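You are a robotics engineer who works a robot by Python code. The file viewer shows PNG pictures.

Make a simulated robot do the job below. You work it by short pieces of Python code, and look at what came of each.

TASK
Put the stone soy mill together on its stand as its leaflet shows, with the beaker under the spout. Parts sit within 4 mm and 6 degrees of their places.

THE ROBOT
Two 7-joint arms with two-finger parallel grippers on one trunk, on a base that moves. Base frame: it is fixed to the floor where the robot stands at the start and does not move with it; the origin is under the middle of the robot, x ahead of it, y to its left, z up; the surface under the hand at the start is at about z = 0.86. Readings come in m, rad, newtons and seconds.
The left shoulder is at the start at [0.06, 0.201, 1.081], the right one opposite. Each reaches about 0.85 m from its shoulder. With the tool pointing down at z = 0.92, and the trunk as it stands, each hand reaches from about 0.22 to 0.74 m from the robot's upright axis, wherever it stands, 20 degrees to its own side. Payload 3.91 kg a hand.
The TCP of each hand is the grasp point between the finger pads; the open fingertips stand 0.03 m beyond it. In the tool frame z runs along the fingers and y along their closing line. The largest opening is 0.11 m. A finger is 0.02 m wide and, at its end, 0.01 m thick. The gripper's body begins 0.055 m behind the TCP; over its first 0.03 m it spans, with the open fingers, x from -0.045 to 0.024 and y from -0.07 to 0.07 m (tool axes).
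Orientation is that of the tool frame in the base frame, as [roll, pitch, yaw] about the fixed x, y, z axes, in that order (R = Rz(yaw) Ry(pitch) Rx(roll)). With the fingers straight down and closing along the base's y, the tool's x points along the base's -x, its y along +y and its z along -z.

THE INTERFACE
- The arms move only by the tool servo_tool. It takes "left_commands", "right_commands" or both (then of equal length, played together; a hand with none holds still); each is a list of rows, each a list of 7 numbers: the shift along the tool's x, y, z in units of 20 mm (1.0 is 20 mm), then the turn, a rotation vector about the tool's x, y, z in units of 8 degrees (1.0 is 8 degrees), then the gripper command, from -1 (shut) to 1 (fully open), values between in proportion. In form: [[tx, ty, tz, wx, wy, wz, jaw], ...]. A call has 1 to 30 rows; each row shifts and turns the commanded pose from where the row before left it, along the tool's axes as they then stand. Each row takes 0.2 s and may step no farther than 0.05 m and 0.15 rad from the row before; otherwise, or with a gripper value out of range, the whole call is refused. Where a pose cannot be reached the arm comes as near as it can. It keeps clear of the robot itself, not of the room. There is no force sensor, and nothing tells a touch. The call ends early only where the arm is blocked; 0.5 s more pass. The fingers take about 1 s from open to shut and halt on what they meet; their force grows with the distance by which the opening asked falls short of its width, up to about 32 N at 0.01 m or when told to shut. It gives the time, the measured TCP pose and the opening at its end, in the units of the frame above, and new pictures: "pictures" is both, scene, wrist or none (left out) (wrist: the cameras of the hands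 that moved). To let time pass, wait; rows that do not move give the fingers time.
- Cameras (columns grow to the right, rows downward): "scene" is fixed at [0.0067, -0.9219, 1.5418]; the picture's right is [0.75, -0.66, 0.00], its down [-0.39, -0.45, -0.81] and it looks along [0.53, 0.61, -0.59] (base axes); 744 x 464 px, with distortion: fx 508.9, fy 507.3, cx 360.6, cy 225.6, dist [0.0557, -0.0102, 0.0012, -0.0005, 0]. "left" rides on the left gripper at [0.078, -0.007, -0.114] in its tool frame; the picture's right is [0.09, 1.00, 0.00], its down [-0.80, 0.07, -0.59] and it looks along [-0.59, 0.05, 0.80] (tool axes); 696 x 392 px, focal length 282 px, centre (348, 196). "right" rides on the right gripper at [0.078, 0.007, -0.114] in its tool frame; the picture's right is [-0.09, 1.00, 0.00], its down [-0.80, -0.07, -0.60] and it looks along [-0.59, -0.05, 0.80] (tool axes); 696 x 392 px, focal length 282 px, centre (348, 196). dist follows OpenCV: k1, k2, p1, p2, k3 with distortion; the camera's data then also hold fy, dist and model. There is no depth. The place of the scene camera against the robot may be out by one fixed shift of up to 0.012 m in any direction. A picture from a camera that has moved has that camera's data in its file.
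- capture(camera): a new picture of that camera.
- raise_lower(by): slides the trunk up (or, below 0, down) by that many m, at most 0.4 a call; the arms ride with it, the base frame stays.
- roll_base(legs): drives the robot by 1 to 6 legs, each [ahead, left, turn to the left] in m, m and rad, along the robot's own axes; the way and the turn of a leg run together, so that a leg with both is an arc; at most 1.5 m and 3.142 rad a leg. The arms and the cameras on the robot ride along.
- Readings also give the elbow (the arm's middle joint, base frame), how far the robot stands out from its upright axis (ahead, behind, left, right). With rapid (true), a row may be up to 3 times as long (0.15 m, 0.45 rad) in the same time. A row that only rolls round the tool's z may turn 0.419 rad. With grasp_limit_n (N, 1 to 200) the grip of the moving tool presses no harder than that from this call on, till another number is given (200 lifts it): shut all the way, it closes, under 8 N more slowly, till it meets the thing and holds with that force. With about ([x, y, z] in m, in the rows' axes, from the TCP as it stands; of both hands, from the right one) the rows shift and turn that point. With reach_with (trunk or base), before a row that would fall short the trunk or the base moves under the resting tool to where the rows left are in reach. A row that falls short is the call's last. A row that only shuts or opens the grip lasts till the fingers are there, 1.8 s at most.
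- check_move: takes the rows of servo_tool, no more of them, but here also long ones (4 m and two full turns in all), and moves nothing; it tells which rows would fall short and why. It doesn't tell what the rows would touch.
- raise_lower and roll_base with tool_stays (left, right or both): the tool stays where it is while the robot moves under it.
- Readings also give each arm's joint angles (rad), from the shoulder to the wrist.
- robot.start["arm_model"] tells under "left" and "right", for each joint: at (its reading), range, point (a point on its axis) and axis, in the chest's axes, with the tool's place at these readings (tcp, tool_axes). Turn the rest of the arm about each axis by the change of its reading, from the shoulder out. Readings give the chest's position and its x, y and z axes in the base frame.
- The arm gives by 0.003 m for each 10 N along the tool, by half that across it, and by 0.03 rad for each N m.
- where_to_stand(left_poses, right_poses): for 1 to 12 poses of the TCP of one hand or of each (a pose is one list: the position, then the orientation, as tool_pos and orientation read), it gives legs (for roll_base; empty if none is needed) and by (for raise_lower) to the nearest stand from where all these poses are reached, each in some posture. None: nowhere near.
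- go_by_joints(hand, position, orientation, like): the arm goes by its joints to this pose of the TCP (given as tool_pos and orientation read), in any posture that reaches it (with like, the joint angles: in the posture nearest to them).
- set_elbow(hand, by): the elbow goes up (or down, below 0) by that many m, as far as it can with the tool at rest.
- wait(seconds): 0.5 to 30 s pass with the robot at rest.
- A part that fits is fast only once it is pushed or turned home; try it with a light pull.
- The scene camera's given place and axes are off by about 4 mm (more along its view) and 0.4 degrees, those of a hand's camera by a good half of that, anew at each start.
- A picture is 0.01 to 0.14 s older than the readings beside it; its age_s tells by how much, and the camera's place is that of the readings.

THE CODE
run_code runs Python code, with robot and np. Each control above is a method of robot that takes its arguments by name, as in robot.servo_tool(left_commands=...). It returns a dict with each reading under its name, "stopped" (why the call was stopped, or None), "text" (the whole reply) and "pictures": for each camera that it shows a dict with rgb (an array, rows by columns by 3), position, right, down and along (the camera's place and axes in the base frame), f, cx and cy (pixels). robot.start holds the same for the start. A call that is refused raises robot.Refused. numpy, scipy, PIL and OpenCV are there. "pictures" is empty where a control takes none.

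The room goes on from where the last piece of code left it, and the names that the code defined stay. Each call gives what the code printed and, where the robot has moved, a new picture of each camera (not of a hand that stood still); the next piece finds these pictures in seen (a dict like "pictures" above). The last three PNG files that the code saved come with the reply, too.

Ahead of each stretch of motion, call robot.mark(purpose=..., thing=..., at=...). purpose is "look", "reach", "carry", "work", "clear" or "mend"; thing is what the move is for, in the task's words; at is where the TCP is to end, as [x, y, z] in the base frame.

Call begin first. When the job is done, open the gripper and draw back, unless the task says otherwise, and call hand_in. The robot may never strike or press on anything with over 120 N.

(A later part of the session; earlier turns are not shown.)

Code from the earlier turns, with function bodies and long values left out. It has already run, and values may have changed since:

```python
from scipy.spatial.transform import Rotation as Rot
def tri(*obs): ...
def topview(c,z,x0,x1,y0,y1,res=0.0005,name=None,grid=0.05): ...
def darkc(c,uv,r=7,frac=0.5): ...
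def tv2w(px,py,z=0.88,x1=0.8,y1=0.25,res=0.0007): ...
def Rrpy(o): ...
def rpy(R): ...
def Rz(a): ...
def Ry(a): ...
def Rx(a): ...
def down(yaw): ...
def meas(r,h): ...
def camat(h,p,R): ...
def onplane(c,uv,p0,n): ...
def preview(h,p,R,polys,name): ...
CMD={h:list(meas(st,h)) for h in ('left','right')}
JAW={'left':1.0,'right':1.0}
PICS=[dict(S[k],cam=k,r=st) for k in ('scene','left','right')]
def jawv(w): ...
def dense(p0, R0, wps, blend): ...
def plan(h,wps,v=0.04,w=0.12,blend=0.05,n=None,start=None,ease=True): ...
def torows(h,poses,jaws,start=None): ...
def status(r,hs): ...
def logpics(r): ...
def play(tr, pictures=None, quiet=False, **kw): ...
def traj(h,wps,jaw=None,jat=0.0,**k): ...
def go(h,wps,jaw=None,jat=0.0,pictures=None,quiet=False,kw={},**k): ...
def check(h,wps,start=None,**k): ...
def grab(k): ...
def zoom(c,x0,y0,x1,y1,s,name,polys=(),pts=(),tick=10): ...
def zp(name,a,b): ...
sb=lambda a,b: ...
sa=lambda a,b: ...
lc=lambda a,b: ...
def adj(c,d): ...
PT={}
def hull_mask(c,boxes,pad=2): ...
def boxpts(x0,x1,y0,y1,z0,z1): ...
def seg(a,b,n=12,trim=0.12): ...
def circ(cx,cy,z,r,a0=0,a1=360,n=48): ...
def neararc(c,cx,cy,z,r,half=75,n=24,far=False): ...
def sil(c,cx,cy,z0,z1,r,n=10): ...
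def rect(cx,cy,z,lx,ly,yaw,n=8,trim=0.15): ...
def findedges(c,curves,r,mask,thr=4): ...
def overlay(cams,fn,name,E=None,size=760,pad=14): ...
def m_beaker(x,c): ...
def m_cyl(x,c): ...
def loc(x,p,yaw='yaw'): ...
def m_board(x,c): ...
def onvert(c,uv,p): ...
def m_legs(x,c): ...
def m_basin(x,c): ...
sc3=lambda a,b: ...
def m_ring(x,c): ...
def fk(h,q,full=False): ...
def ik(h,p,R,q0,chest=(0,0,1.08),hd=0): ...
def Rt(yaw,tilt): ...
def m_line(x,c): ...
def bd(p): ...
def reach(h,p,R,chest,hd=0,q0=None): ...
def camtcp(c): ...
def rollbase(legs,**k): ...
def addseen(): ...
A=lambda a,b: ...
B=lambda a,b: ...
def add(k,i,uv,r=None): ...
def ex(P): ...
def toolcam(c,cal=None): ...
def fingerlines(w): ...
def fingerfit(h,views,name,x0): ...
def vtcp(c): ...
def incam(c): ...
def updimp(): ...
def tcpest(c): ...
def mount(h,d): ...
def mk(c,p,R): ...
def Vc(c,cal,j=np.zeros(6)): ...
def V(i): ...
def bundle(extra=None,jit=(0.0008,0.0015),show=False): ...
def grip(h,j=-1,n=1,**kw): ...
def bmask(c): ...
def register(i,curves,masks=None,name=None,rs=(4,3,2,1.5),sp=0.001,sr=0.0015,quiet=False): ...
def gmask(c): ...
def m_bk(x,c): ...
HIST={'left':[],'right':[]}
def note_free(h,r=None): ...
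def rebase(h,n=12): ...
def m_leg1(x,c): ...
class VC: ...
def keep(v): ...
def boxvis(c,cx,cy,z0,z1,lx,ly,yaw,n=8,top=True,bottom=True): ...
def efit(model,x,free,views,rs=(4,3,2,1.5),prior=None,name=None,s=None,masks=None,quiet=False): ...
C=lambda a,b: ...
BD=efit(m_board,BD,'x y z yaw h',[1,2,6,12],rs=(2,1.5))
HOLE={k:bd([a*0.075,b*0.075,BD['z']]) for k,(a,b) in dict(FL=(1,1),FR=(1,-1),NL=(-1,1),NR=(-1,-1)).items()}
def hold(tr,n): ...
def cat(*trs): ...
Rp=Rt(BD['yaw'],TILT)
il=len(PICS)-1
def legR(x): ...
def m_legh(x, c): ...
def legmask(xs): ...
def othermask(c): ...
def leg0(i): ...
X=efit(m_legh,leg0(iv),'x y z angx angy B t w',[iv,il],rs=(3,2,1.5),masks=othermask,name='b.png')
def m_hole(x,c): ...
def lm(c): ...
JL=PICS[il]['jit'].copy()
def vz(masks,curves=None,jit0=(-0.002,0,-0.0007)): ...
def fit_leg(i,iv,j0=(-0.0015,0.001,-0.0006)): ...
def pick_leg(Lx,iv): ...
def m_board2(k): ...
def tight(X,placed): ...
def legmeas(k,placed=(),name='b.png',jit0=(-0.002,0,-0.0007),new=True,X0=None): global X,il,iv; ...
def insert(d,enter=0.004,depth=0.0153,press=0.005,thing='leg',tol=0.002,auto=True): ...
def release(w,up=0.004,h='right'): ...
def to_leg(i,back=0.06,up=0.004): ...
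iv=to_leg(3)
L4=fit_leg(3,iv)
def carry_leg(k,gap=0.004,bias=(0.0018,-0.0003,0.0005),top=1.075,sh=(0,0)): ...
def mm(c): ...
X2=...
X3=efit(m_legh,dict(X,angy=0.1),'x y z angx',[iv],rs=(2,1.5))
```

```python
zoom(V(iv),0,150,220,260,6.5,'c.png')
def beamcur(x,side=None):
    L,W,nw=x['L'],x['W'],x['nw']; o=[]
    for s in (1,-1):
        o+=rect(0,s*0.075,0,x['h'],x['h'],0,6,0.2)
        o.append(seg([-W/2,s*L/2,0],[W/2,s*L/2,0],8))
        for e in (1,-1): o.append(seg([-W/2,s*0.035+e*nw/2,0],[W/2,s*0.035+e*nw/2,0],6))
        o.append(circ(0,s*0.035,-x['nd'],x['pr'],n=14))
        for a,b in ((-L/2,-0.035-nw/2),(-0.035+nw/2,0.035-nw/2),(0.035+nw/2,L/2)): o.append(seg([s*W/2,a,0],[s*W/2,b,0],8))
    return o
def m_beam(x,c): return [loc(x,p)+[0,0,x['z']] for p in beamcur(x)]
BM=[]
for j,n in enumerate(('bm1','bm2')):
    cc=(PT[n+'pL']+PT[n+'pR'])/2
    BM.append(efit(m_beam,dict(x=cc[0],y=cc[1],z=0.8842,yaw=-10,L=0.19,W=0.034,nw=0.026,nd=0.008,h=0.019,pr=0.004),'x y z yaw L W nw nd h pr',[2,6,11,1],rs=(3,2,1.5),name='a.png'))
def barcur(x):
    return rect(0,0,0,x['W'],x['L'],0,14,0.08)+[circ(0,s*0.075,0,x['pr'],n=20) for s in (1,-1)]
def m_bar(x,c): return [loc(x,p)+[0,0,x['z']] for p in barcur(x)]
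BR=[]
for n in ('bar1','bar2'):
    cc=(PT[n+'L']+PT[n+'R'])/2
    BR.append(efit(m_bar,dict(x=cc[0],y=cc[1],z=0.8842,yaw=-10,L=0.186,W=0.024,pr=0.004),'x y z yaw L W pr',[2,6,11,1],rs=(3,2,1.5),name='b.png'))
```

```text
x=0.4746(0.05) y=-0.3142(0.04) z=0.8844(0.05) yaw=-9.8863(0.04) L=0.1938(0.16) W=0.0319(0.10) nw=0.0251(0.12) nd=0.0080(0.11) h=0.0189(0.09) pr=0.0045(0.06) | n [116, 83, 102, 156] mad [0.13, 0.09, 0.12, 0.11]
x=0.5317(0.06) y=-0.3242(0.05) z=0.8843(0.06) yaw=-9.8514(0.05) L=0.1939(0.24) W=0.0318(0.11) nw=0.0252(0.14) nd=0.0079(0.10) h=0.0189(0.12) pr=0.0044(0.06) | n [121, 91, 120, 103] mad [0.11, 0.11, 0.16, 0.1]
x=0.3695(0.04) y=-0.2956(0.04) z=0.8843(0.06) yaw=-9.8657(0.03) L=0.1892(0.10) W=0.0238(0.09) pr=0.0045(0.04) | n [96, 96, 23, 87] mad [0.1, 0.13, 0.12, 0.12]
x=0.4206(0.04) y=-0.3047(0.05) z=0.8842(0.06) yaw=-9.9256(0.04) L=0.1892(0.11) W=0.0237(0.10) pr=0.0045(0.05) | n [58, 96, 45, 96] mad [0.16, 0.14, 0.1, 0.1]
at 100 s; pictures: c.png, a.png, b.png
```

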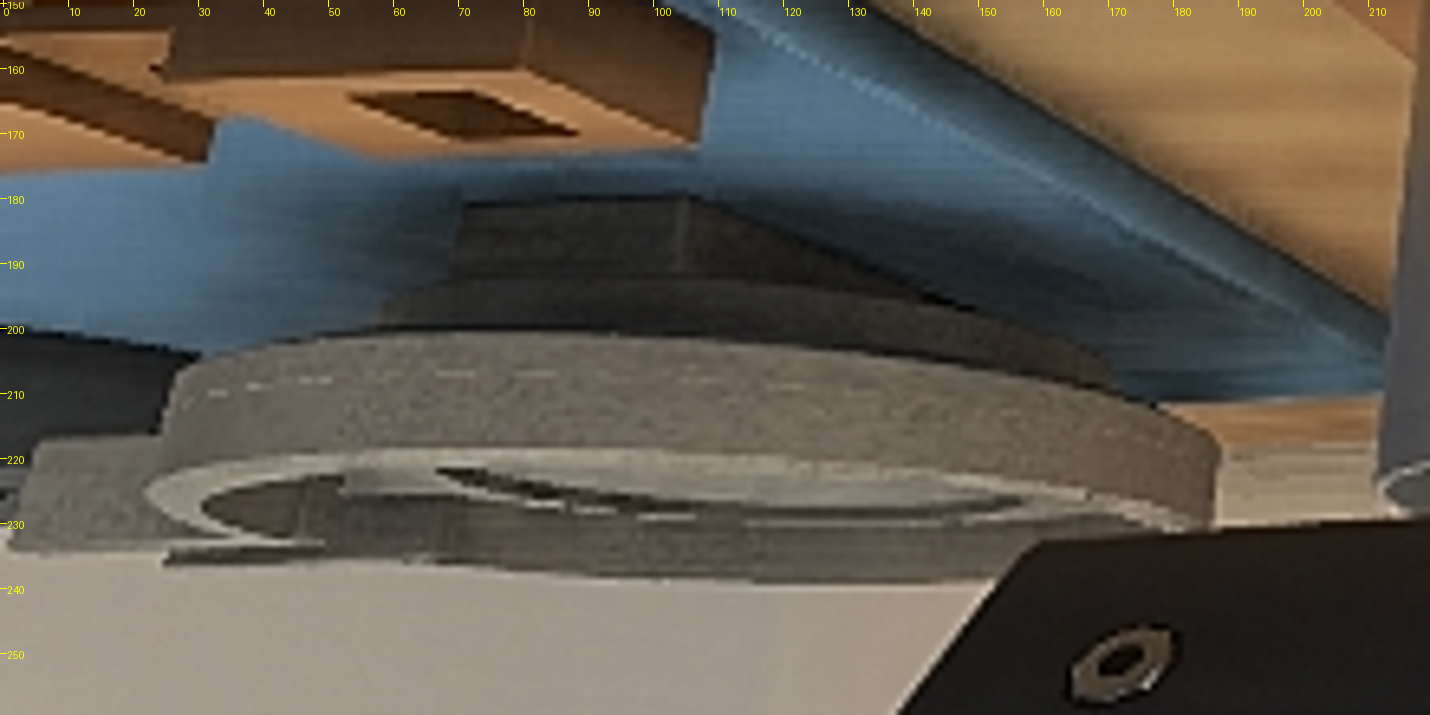

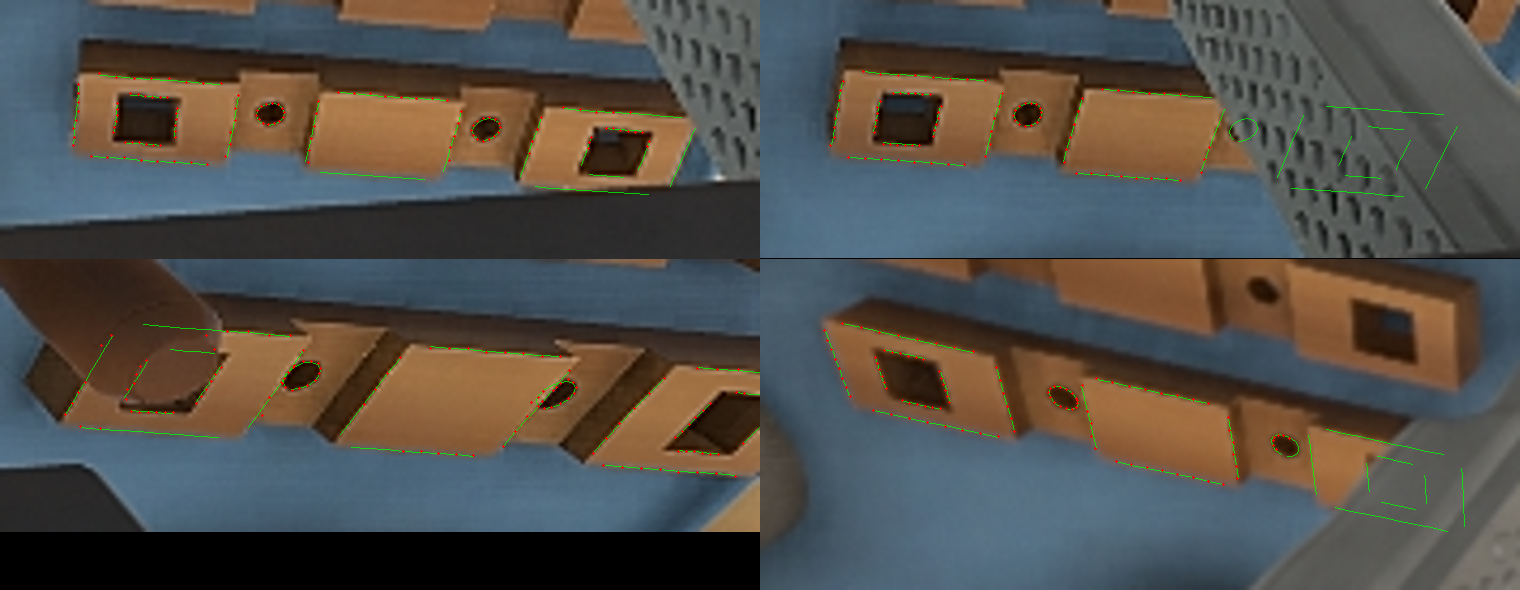

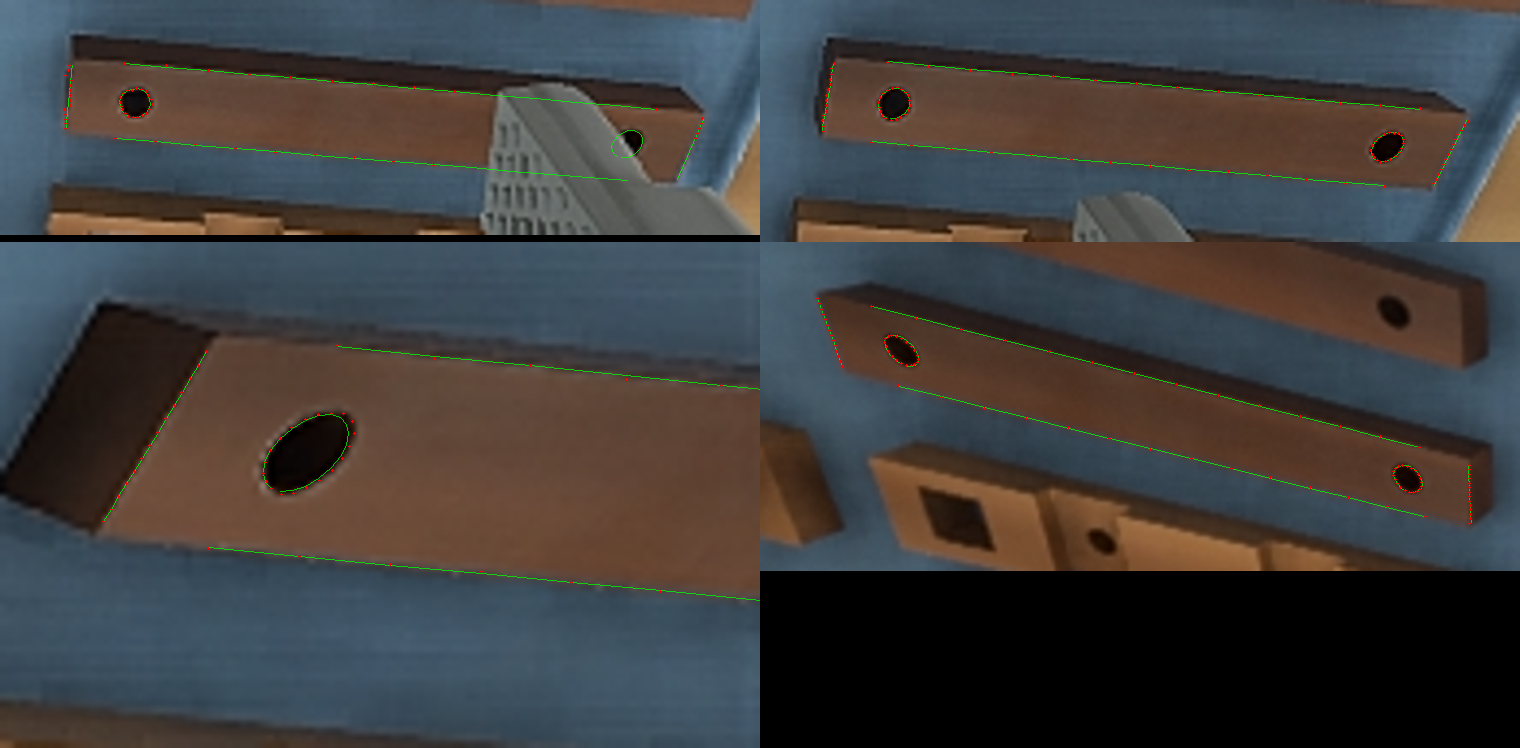

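```python
p0,R0=CMD['right'][0].copy(),CMD['right'][1].copy()
a=p0-0.085*R0[:,2]+[0,0,0.025]
robot.mark(purpose='clear',thing='leg',at=a.tolist())
r=release(0.056)
r=go('right',[(a,R0)],pictures='wrist'); note_free('right'); iv=len(PICS)-1; grab('left'); il=len(PICS)-1
def m_stand(x,c,keys=('NR','NL','FR','FL')):
    o=[]
    for k in keys:
        p=HOLE[k]+[x.get(k+'x',0),x.get(k+'y',0),0]; z=BD['z']+x.get(k+'z',0); yw=BD['yaw']+x.get('yaw'+k,0)
        o+=boxvis(c,p[0],p[1],z,z+x['H'],0.0278,0.0278,yw,n=10,top='vis')+boxvis(c,p[0],p[1],z+x['H'],z+x['H']+x['T'],0.0176,0.0176,yw,n=6,bottom=False)
    return o
ST=dict(H=0.0895,T=0.0162,**{k+a:0.0 for k in HOLE for a in 'xyz'})
def m_bdedge(c): return [loc(BD,p) for p in rect(0,(BD['y0']+BD['y1'])/2,BD['z'],BD['w'],BD['y1']-BD['y0'],0,40,0.03)]
PICS[iv]['jit']=np.array([-0.002,0,-0.001,0,0,0]);PICS[il]['jit']=JL.copy()
for i in (iv,il): register(i,lambda c:m_bdedge(c)+m_stand(ST,c),othermask,sp=0.002,sr=0.002,rs=(3,2,1.5))
ST=efit(m_stand,ST,'NRx NRy NLx NLy FRx FRy FLx FLy NRz NLz FRz FLz',[iv,il],rs=(2,1.5),name='a.png',masks=othermask)
```

```text
right t=102.2 pos [0.4064 0.0352 1.0422] err mm [-1.4  0.8  0.3] rot err deg [ 0.02 -0.05 -0.17] open 0.0565 stop None
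reg 57 right [-1.6 -0.4 -1.9] [ 0.05 -0.04  0.06] sd [0.13 0.08 0.1 ] n 432 mad 0.3
reg 58 left [ 0.9  1.5 -1.6] [-0.16 -0.04 -0.08] sd [0.17 0.16 0.14] n 552 mad 0.29
NRx=0.0004(0.12) NRy=-0.0001(0.05) NLx=-0.0001(0.07) NLy=0.0006(0.07) FRx=-0.0000(0.10) FRy=-0.0001(0.10) FLx=0.0002(0.07) FLy=-0.0002(0.08) NRz=0.0000(0.09) NLz=-0.0000(0.06) FRz=-0.0000(0.09) FLz=0.0001(0.07) | n [341, 429] mad [0.25, 0.26]
at 102 s; pictures: scene, right, a.png
```

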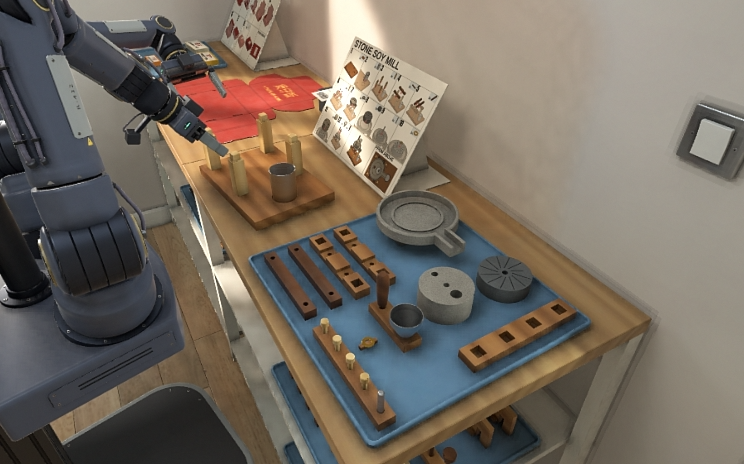

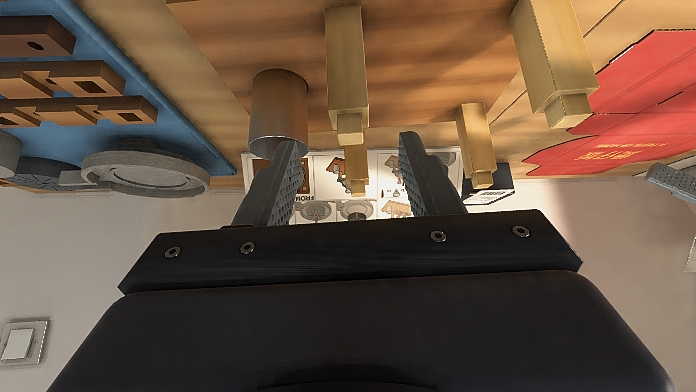

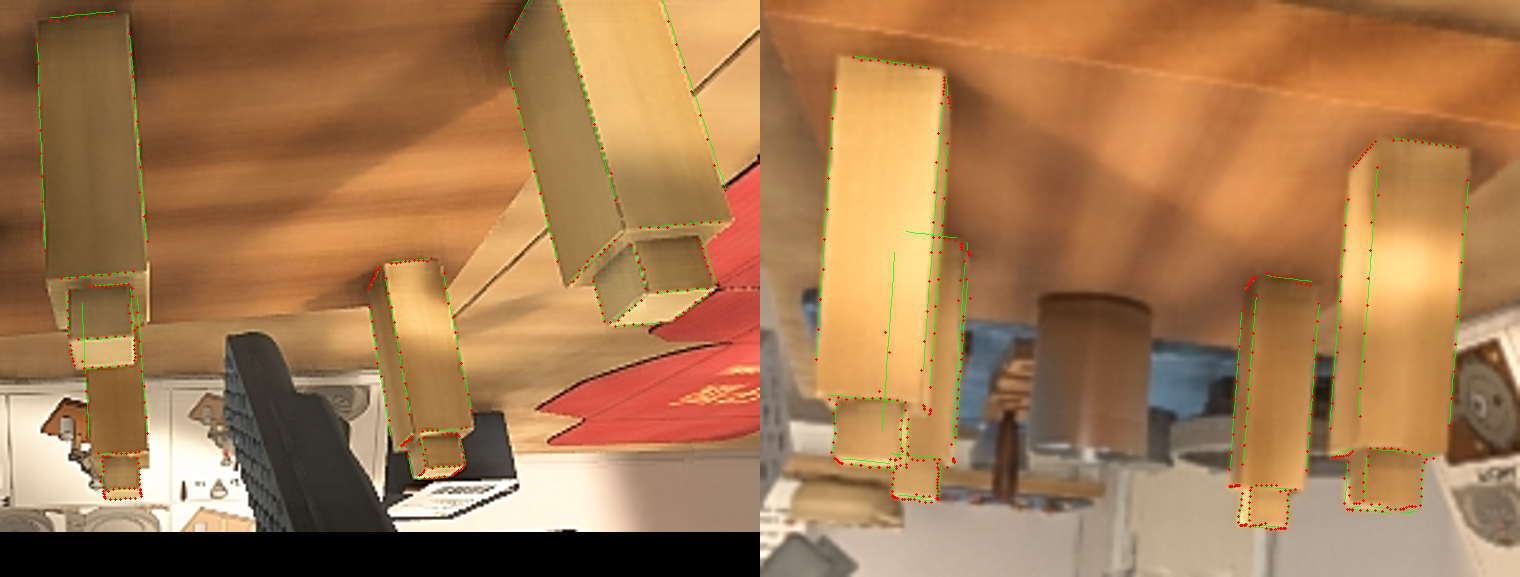

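```python
rebase('right')
GO=-0.018
def beam_g(B): return loc(B,[0,GO,0])+[0,0,B['z']-0.020+0.032]
Rb=down(BM[1]['yaw']+90); g=beam_g(BM[1]); hov=g+[0,0,0.045]
wps=[([0.47,-0.14,1.06],Rt(35,15)),(hov+[0,0.01,0.05],Rb),(hov,Rb)]
check('right',wps+[(g,Rb)])
print(reach('right',bd([0.075,GO,1.03]),down(BD['yaw']+90),[0.03,-0.05,1.08]),reach('right',bd([0.075,GO,1.03]),down(BD['yaw']+90),[0.05,0.05,1.08]))
robot.mark(purpose='reach',thing='beam',at=hov.tolist())
r=go('right',wps,jaw=jawv(0.048),blend=[0.1,0.04],pictures='wrist'); note_free('right'); iv=len(PICS)-1
PICS[iv]['jit']=np.zeros(6)
B=efit(m_beam,BM[1],'x y z yaw',[iv],rs=(5,3,2,1.5),name='a.png'); print(r['right_joint angles'])
```

```text
rebase right [0.6 0.4 0.2] [ 0.02 -0.05  0.06] resid [[-0.9, 0.2, -1.0], [-2.0, -0.0, 2.3], [0.3, 1.0, 0.2], [-1.5, 0.6, 0.1]]
18 every row is in reach
(array([-0.58,  1.32,  0.14,  0.42, -0.42,  1.62, -0.85]), np.float64(0.0), np.float64(0.636)) (array([-0.37,  1.  ,  0.25,  0.98, -0.51,  1.4 , -0.82]), np.float64(0.0), np.float64(0.573))
right t=106.2 pos [ 0.5294 -0.3423  0.9417] err mm [ 0.7 -0.4  0.4] rot err deg [ 0.23 -0.01 -0.19] open 0.0487 stop None
x=0.5314(0.07) y=-0.3233(0.06) z=0.8843(0.17) yaw=-9.9071(0.07) | n [106] mad [0.23]
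[0.059, 0.599, -0.122, 1.611, -0.349, 0.906, -1.342]
at 106 s; pictures: scene, right, a.png
```

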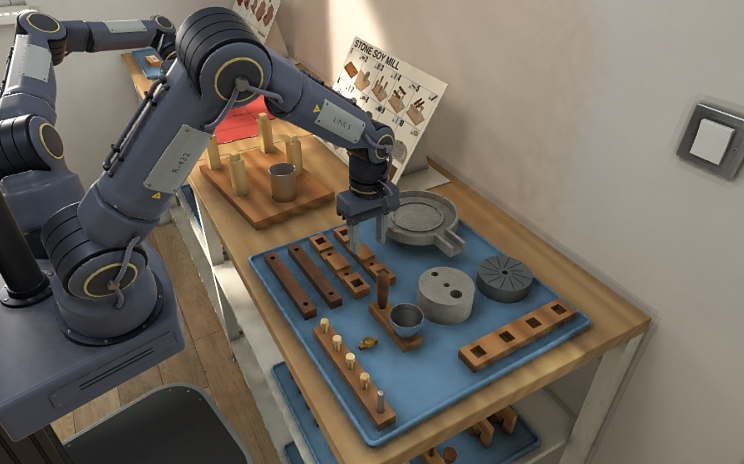

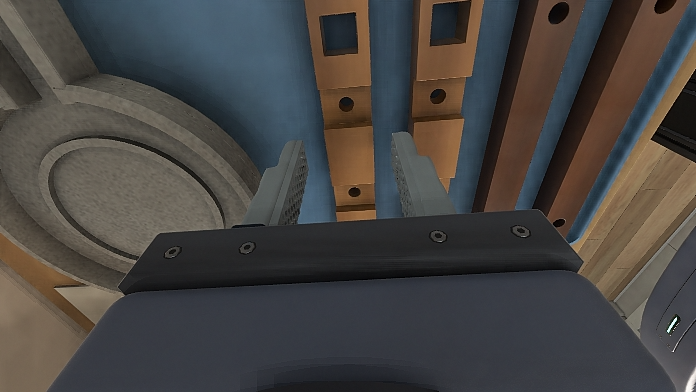

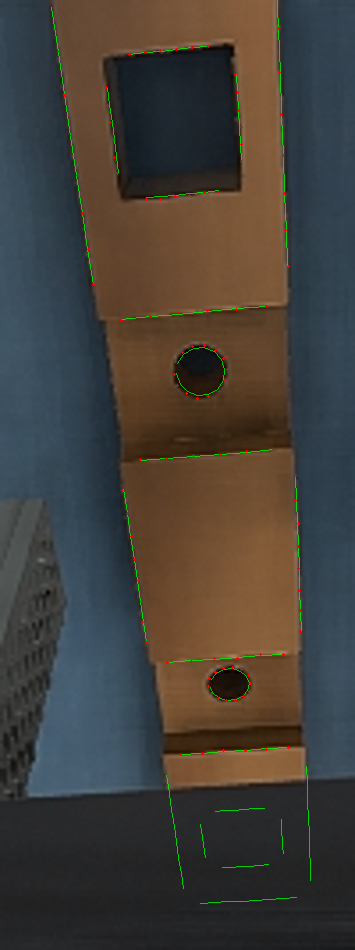

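```python
def pick_flat(g,R,iv,thing,wmin,wmax):
    q,Rq=vtcp(V(iv)); off=(CMD['right'][0]-q); print('off',off)
    robot.mark(purpose='reach',thing=thing,at=g.tolist())
    r=go('right',[(g+off,R)],v=0.02,quiet=True); note_free('right')
    r=grip('right'); assert wmin<r['right_opening']<wmax
g=beam_g(B); pick_flat(g,Rb,iv,'beam',0.028,0.034)
ZS=BD['z']+0.0895; ZTEN=ZS+0.0162
Rbp=down(BD['yaw']+90); hov=bd([0.075,GO,ZTEN+0.032+0.004])
robot.mark(purpose='carry',thing='beam',at=hov.tolist())
p0=CMD['right'][0].copy()
r=go('right',[(p0+[0,0,0.06],Rb),(p0+[0.015,0.10,0.16],Rb)],blend=0.04,quiet=True)
r=rollbase([[0.021,0.10,0.0]],tool_stays='left')
print(r['text'])
```

```text
off [ 0.0006  0.0012 -0.0005]
right t=108.7 pos [ 0.5286 -0.3398  0.8957] err mm [-0.3  0.1 -0.1] rot err deg [ 0.13  0.07 -0.19] open 0.0311 stop None
base [ 0.0488  0.051  -0.002 ] None
left t=113.1 pos [0.5417 0.3561 1.0143] err mm [0. 0. 0.] rot err deg [0. 0. 0.] open 0.1102 stop None
right t=113.1 pos [ 0.5665 -0.1417  1.0559] err mm [2.7 1.6 0.1] rot err deg [-0.02  0.21 -0.19] open 0.0311 stop None
clock: 113.1
left_tool_pos: [0.5417, 0.3561, 1.0143]
left_orientation: [-3.14, 0.946, 1.606]
left_opening: 0.1102
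left_joint angles: [1.052, 0.815, 0.955, 1.375, -0.054, 1.346, -1.768]
left_elbow: [0.2359, 0.5323, 1.2248]
right_tool_pos: [0.5665, -0.1417, 1.0559]
right_orientation: [3.138, -0.001, -1.747]
right_opening: 0.0311
right_joint angles: [-0.188, 0.532, -0.054, 1.443, -0.337, 1.236, -1.133]
right_elbow: [0.2793, -0.219, 1.3642]
trunk travel left (down, up): [-0.525, 0.065]
robot x, y, heading: [0.0488, 0.051, -0.002]
stands out: [0.575, 0.287, 0.553, 0.336]
chest position: [0.0535, 0.0532, 1.0814]
chest axes: [[1.0, -0.0017, -0.0022], [0.0017, 1.0, -0.0012], [0.0022, 0.0012, 1.0]]
at 113 s; pictures: scene, right
```

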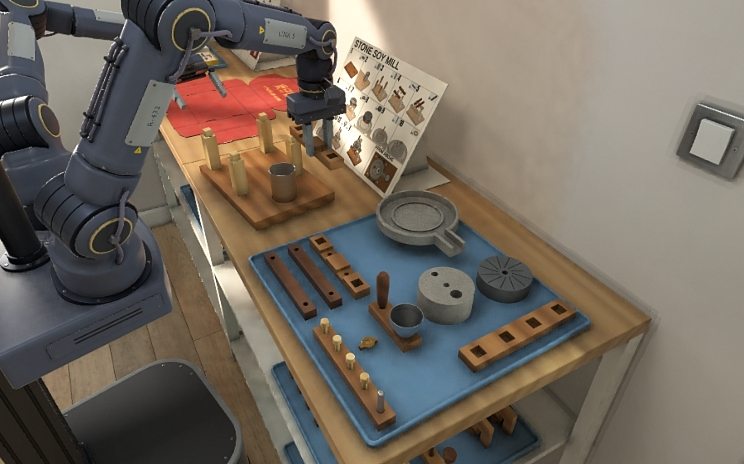

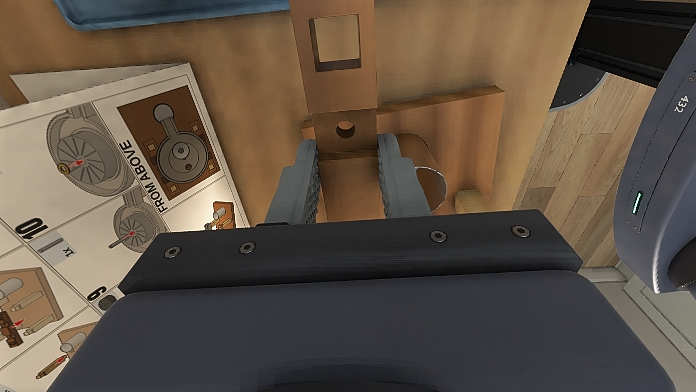

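```python
I=addseen(); iv=I['right']; p,R=tcpest(PICS[iv]); print(p,CMD['right'][0])
CMD['right']=[p.copy(),Rot.from_matrix(np.array([R,CMD['right'][1]])).mean().as_matrix()]; HIST['right']=[]; note_free('right')
# part frame in the tool: part y along -tool x, part z along -tool z
R0h=np.array([[0,-1.,0],[-1,0,0],[0,0,-1]])
def hpose(x): return np.array([x['x'],x['y'],x['z']]),Rx(x['angx'])@Ry(x['angy'])@Rz(x['yaw'])@R0h
def m_beamh(x,c):
    o,R=hpose(x); cur=beamcur(dict(BM[1],h=0.019,W=0.032,nw=0.0253,pr=0.0046))+[rect(0,-0.075,-0.02,0.019,0.019,0,8,0.2)[1]]
    return [o+p@R.T for p in cur]
HB=efit(m_beamh,dict(x=GO,y=0,z=0.012,angx=0,angy=0,yaw=0),'x y z angy yaw',[incam(PICS[iv])],rs=(4,3,2,1.5),name='a.png',prior={'angy':0.5})
print(np.linalg.det(R0h), down(90)@R0h)
```

```text
[ 0.5663 -0.1427  1.0563] [ 0.5638 -0.1433  1.0558]
x=-0.0180(0.09) y=0.0001(0.12) z=0.0134(0.32) angy=-0.2151(0.22) yaw=-0.2809(0.10) | n [73] mad [0.24]
1.0 [[ 1.  0.  0.]
 [-0.  1.  0.]
 [ 0.  0.  1.]]
at 113 s; pictures: a.png
```

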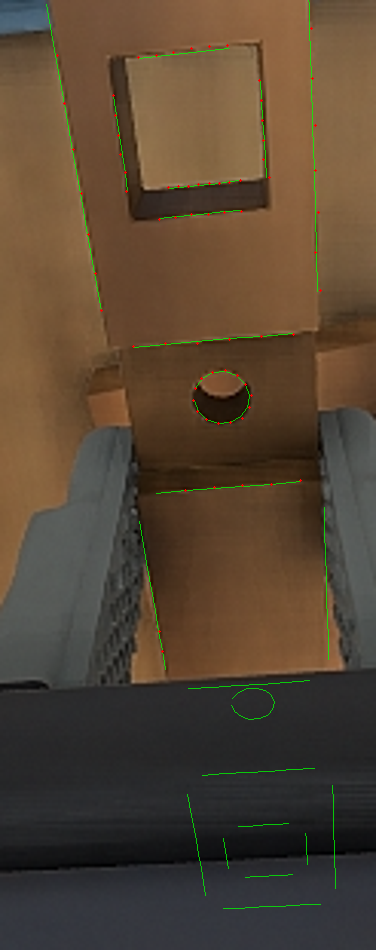

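```python
def go_hover(hov,R,top,via=(),blend=0.04):
    t2=traj('right',[*via,(np.r_[hov[:2],top],R),(hov+[0,0,0.006],R)],blend=blend)
    t3=([(hov+[0,0,0.002],R),(hov,R)],[JAW['right']]*2)
    r=play({'right':cat(t2,t3)},pictures='wrist'); note_free('right'); return len(PICS)-1
hov=bd([0.075,GO,ZTEN+0.033+0.004])+[0.001,0,0]
iv=go_hover(hov,Rbp,1.06); grab('left'); il=len(PICS)-1
zoom(V(iv),280,0,696,230,3.5,'a.png',polys=m_stand(ST,V(iv))+m_bdedge(V(iv)),tick=20)
PICS[il]['jit']=JL.copy()
zoom(V(il),330,110,450,230,8,'b.png',polys=m_stand(ST,V(il)))
```

```text
right t=115.4 pos [0.6151 0.0759 1.0287] err mm [ 2.6 -1.1 -0. ] rot err deg [ 0.06  0.03 -0.17] open 0.0311 stop None
at 115 s; pictures: scene, right, a.png, b.png
```

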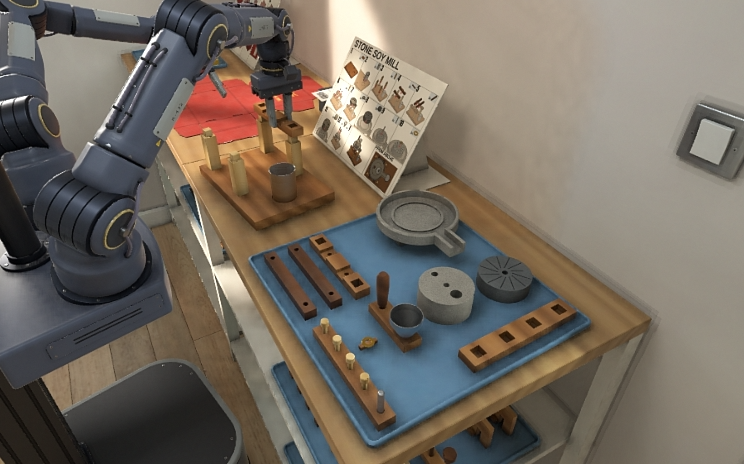

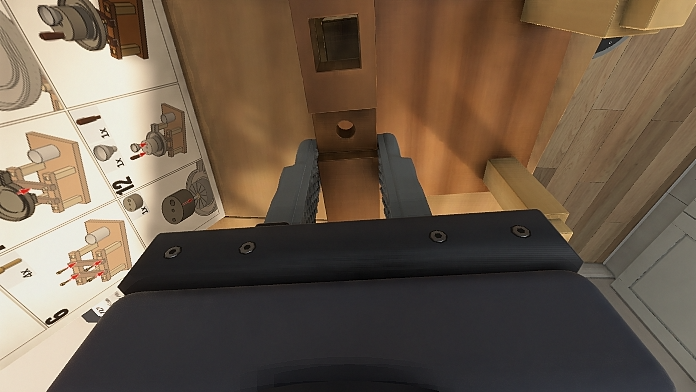

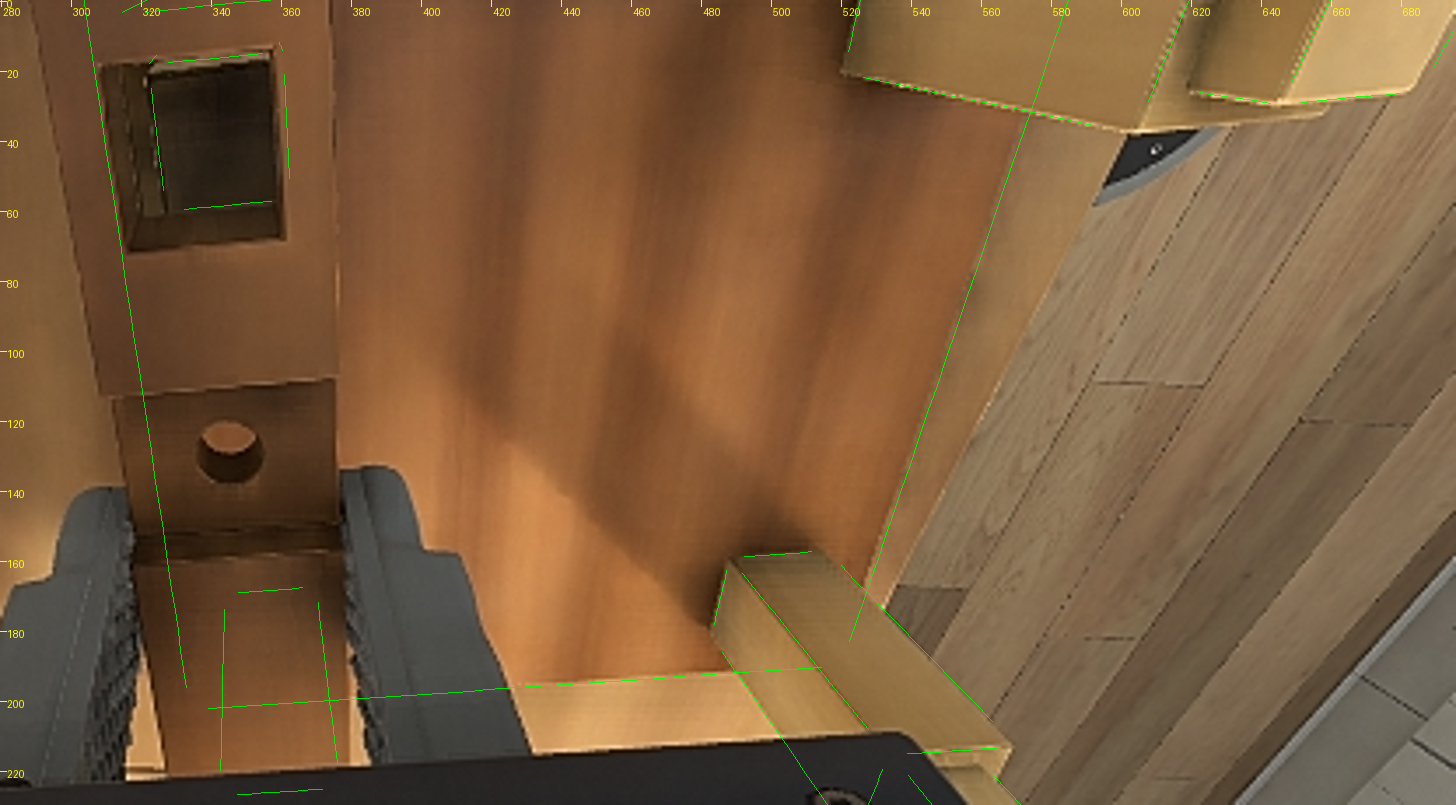

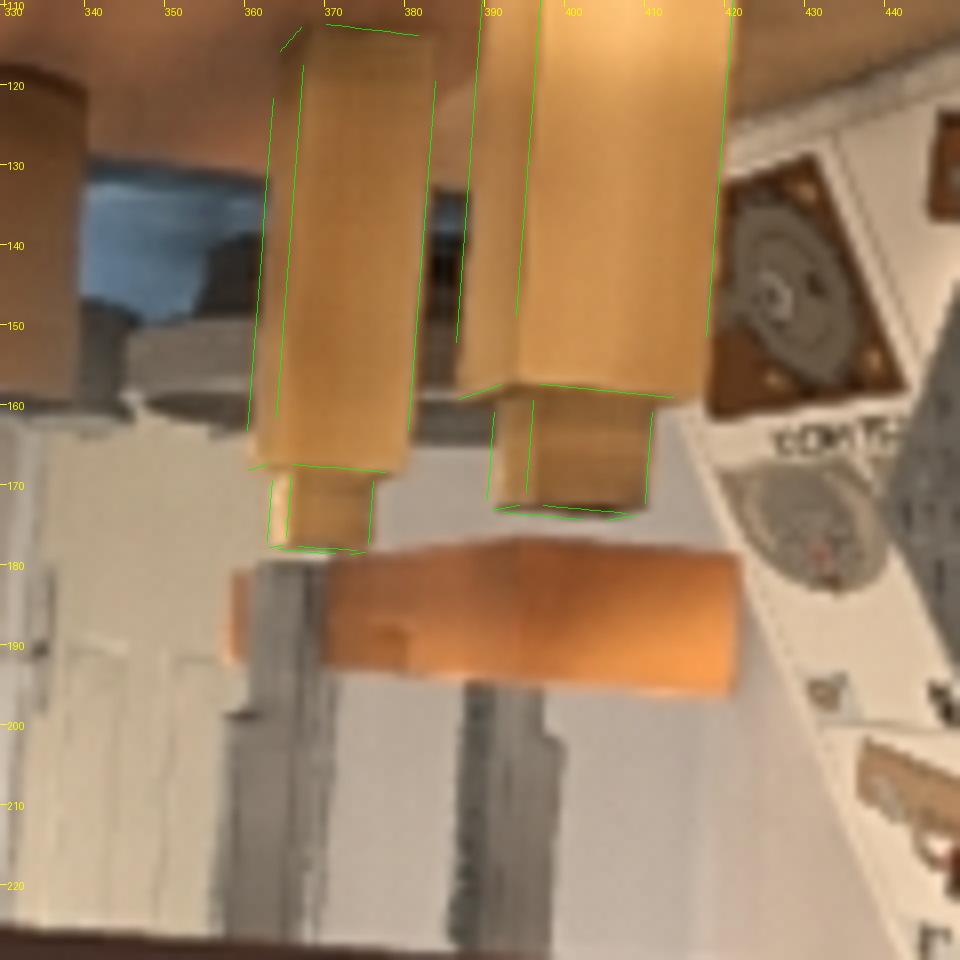

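```python
def ppose(x): return np.array([x['x'],x['y'],x['z']]),Rz(x['yaw'])@Rx(x['angx'])@Ry(x['angy'])
BMD=dict(BM[1],h=0.019,W=0.032,nw=0.0253,pr=0.0046,L=0.194)
def m_beam3(x,c):
    o,R=ppose(x)
    if c['cam']=='right':
        cur=beamcur(BMD)
    else:
        cc=dict(position=R.T@(c['position']-o)); cur=boxvis(cc,0,0,-0.02,0,0.032,0.194,0,n=16,top=False)
        cur.append(seg([-0.016,0.097,0],[0.016,0.097,0],12))
    return [o+p@R.T for p in cur]
def partmask(x,box):
    o,R=ppose(x); return lambda c:hull_mask(c,[o+boxpts(*box)@R.T],3)
def beammeas(row,new=True):
    global iv,il,X
    if new: iv=len(PICS)-1; assert PICS[iv]['cam']=='right'; grab('left'); il=len(PICS)-1
    PICS[iv]['jit']=np.zeros(6); PICS[il]['jit']=JL.copy()
    def X0():
        p,R=vtcp(V(iv)); o,Rh=hpose(HB); e=Rot.from_matrix(R@Rh).as_euler('ZXY',degrees=True); q=p+R@o
        return dict(x=q[0],y=q[1],z=q[2],yaw=e[0],angx=e[1],angy=e[2])
    pm=partmask(X0(),(-.016,.016,-.097,.097,-.02,0)); other=('NR','NL') if row=='F' else ('FR','FL')
    mk_=lambda c:pm(c)|othermask(c)|EXTRA(c)
    register(iv,lambda c:m_bdedge(c)+m_stand(ST,c,other),mk_,sp=0.002,sr=0.002,rs=(5,3,2,1.5),name='c.png')
    register(il,lambda c:m_bdedge(c)+m_stand(ST,c),mk_,sp=0.002,sr=0.003,rs=(3,2,1.5))
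    x0=X0(); print('from hand',{k:round(float(v),4) for k,v in x0.items()})
    X=efit(m_beam3,x0,'x y z yaw angx angy',[iv,il],rs=(3,2,1.5),masks=othermask,name='b.png',prior={'angy':0.2,'angx':0.5})
    o,R=ppose(X); ds=[]
    for s,k in ((-1,row+'R'),(1,row+'L')):
        d=HOLE[k]+[ST[k+'x'],ST[k+'y'],ZTEN-BD['z']]-(o+R@[0,s*0.075,-0.02]); ds.append(d); print(k,'move by',(d*1e3).round(2))
    k=row+'R'; overlay([V(iv)],lambda c:rect(HOLE[k][0]+ST[k+'x'],HOLE[k][1]+ST[k+'y'],ZTEN,0.0176,0.0176,BD['yaw'],2,0)+[o+p@R.T for p in rect(0,-0.075,-0.02,0.019,0.019,0,2,0)],'a.png')
    return ds
EXTRA=lambda c:0
ds=beammeas('F',new=False)
```

```text
reg 64 right [ 0.2 -0.2 -0.7] [0.19 0.32 0.08] sd [0.29 0.17 0.3 ] n 108 mad 0.26
reg 65 left [ 0.7  1.6 -1.2] [-0.05 -0.14 -0.03] sd [0.17 0.15 0.15] n 486 mad 0.26
from hand {'x': 0.6154, 'y': 0.0935, 'z': 1.015, 'yaw': -4.1014, 'angx': 0.4208, 'angy': 0.4268}
x=0.6152(0.06) y=0.0933(0.08) z=1.0161(0.20) yaw=-4.1010(0.05) angx=0.4438(0.13) angy=0.4839(0.19) | n [65, 45] mad [0.45, 0.17]
FR move by [-2.43  1.51 -3.81]
FL move by [-1.66  1.38 -4.97]
at 115 s; pictures: c.png, b.png, a.png
```

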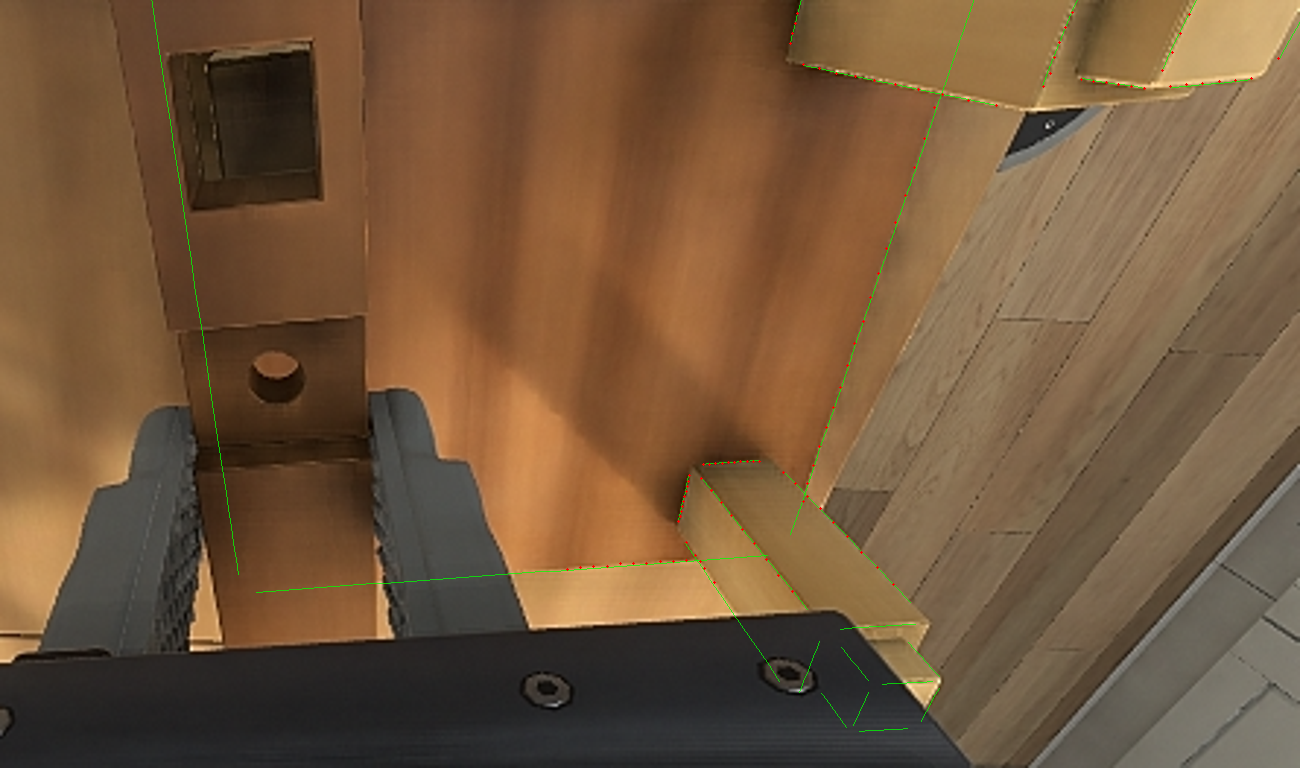

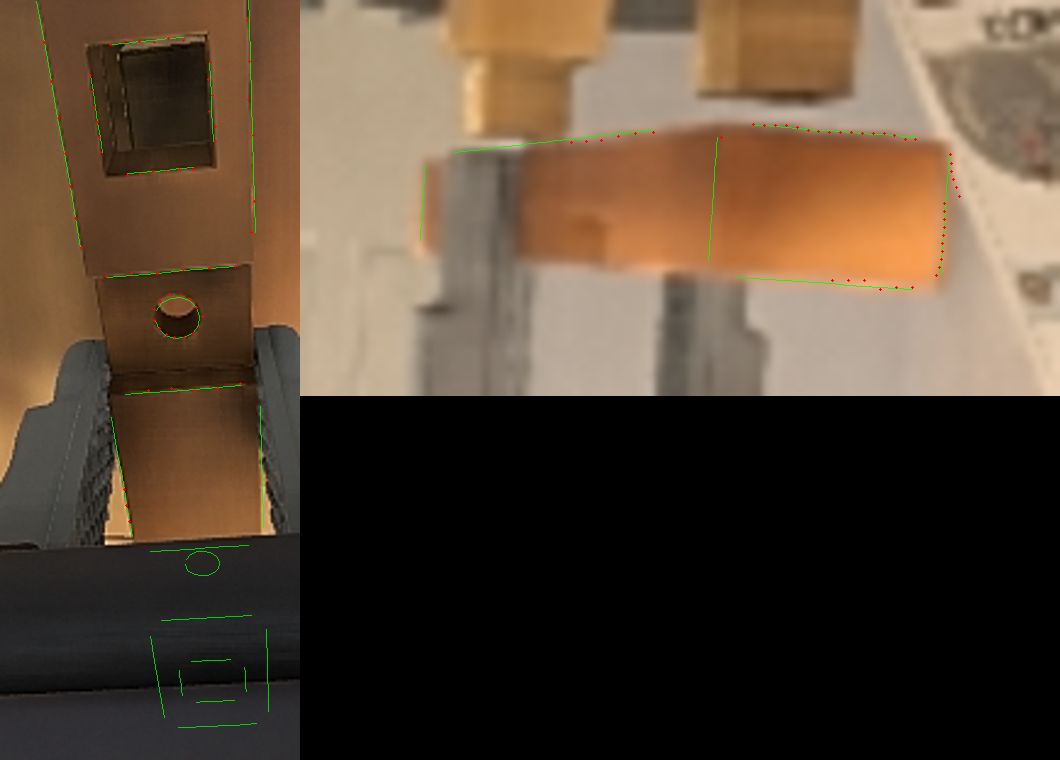

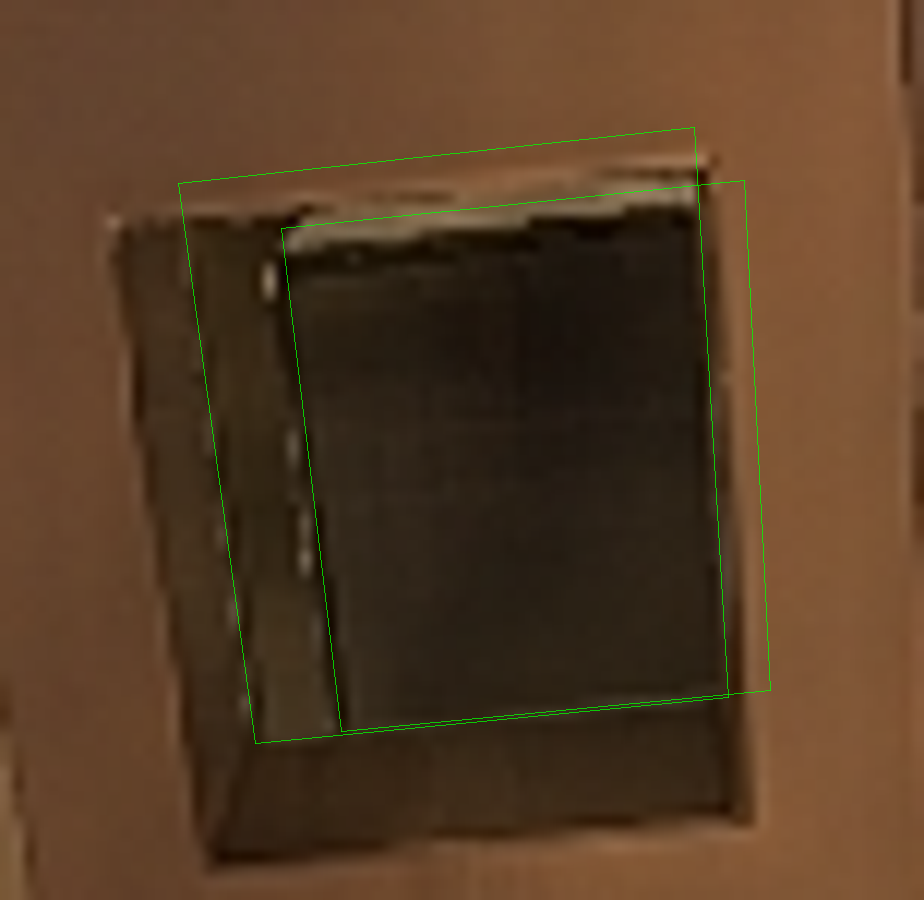

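```python
def nudge(d,dyaw=0,dax=0,day=0,center=None,n=2,pictures='wrist'):
    p0,R0=CMD['right'][0].copy(),CMD['right'][1].copy(); D=Rz(dyaw)@Rx(dax)@Ry(day)
    c=p0 if center is None else np.array(center); p1=c+D@(p0-c)+d; R1=D@R0
    ps=[(np.r_[p1[:2],p0[2]+(p1[2]-p0[2])*(i+1)/n],R1) for i in range(n)]
    return play({'right':(ps,[JAW['right']]*n)},pictures=pictures)
r=nudge(np.array([-0.002,0.0015,-0.0025]),dyaw=-0.25,dax=-0.3,center=[X['x'],X['y'],X['z']-0.02])
ds=beammeas('F')
```

```text
right t=116.2 pos [0.6102 0.0772 1.0282] err mm [-0.2 -1.5  1.9] rot err deg [-0.05 -0.12  0.08] open 0.0311 stop None
reg 66 right [-0.   0.1 -0.2] [-0.03 -0.02  0.12] sd [0.28 0.16 0.33] n 105 mad 0.26
reg 67 left [ 0.7  1.7 -1.2] [-0.06 -0.13 -0.06] sd [0.18 0.15 0.15] n 488 mad 0.27
from hand {'x': 0.6119, 'y': 0.0951, 'z': 1.0138, 'yaw': -4.068, 'angx': -0.1221, 'angy': -0.1638}
x=0.6118(0.06) y=0.0950(0.07) z=1.0142(0.17) yaw=-4.1324(0.05) angx=-0.3412(0.12) angy=0.0117(0.19) | n [65, 48] mad [0.38, 0.16]
FR move by [ 0.82  0.08 -2.96]
FL move by [ 1.51 -0.06 -2.06]
at 116 s; pictures: scene, right, c.png, b.png, a.png
```

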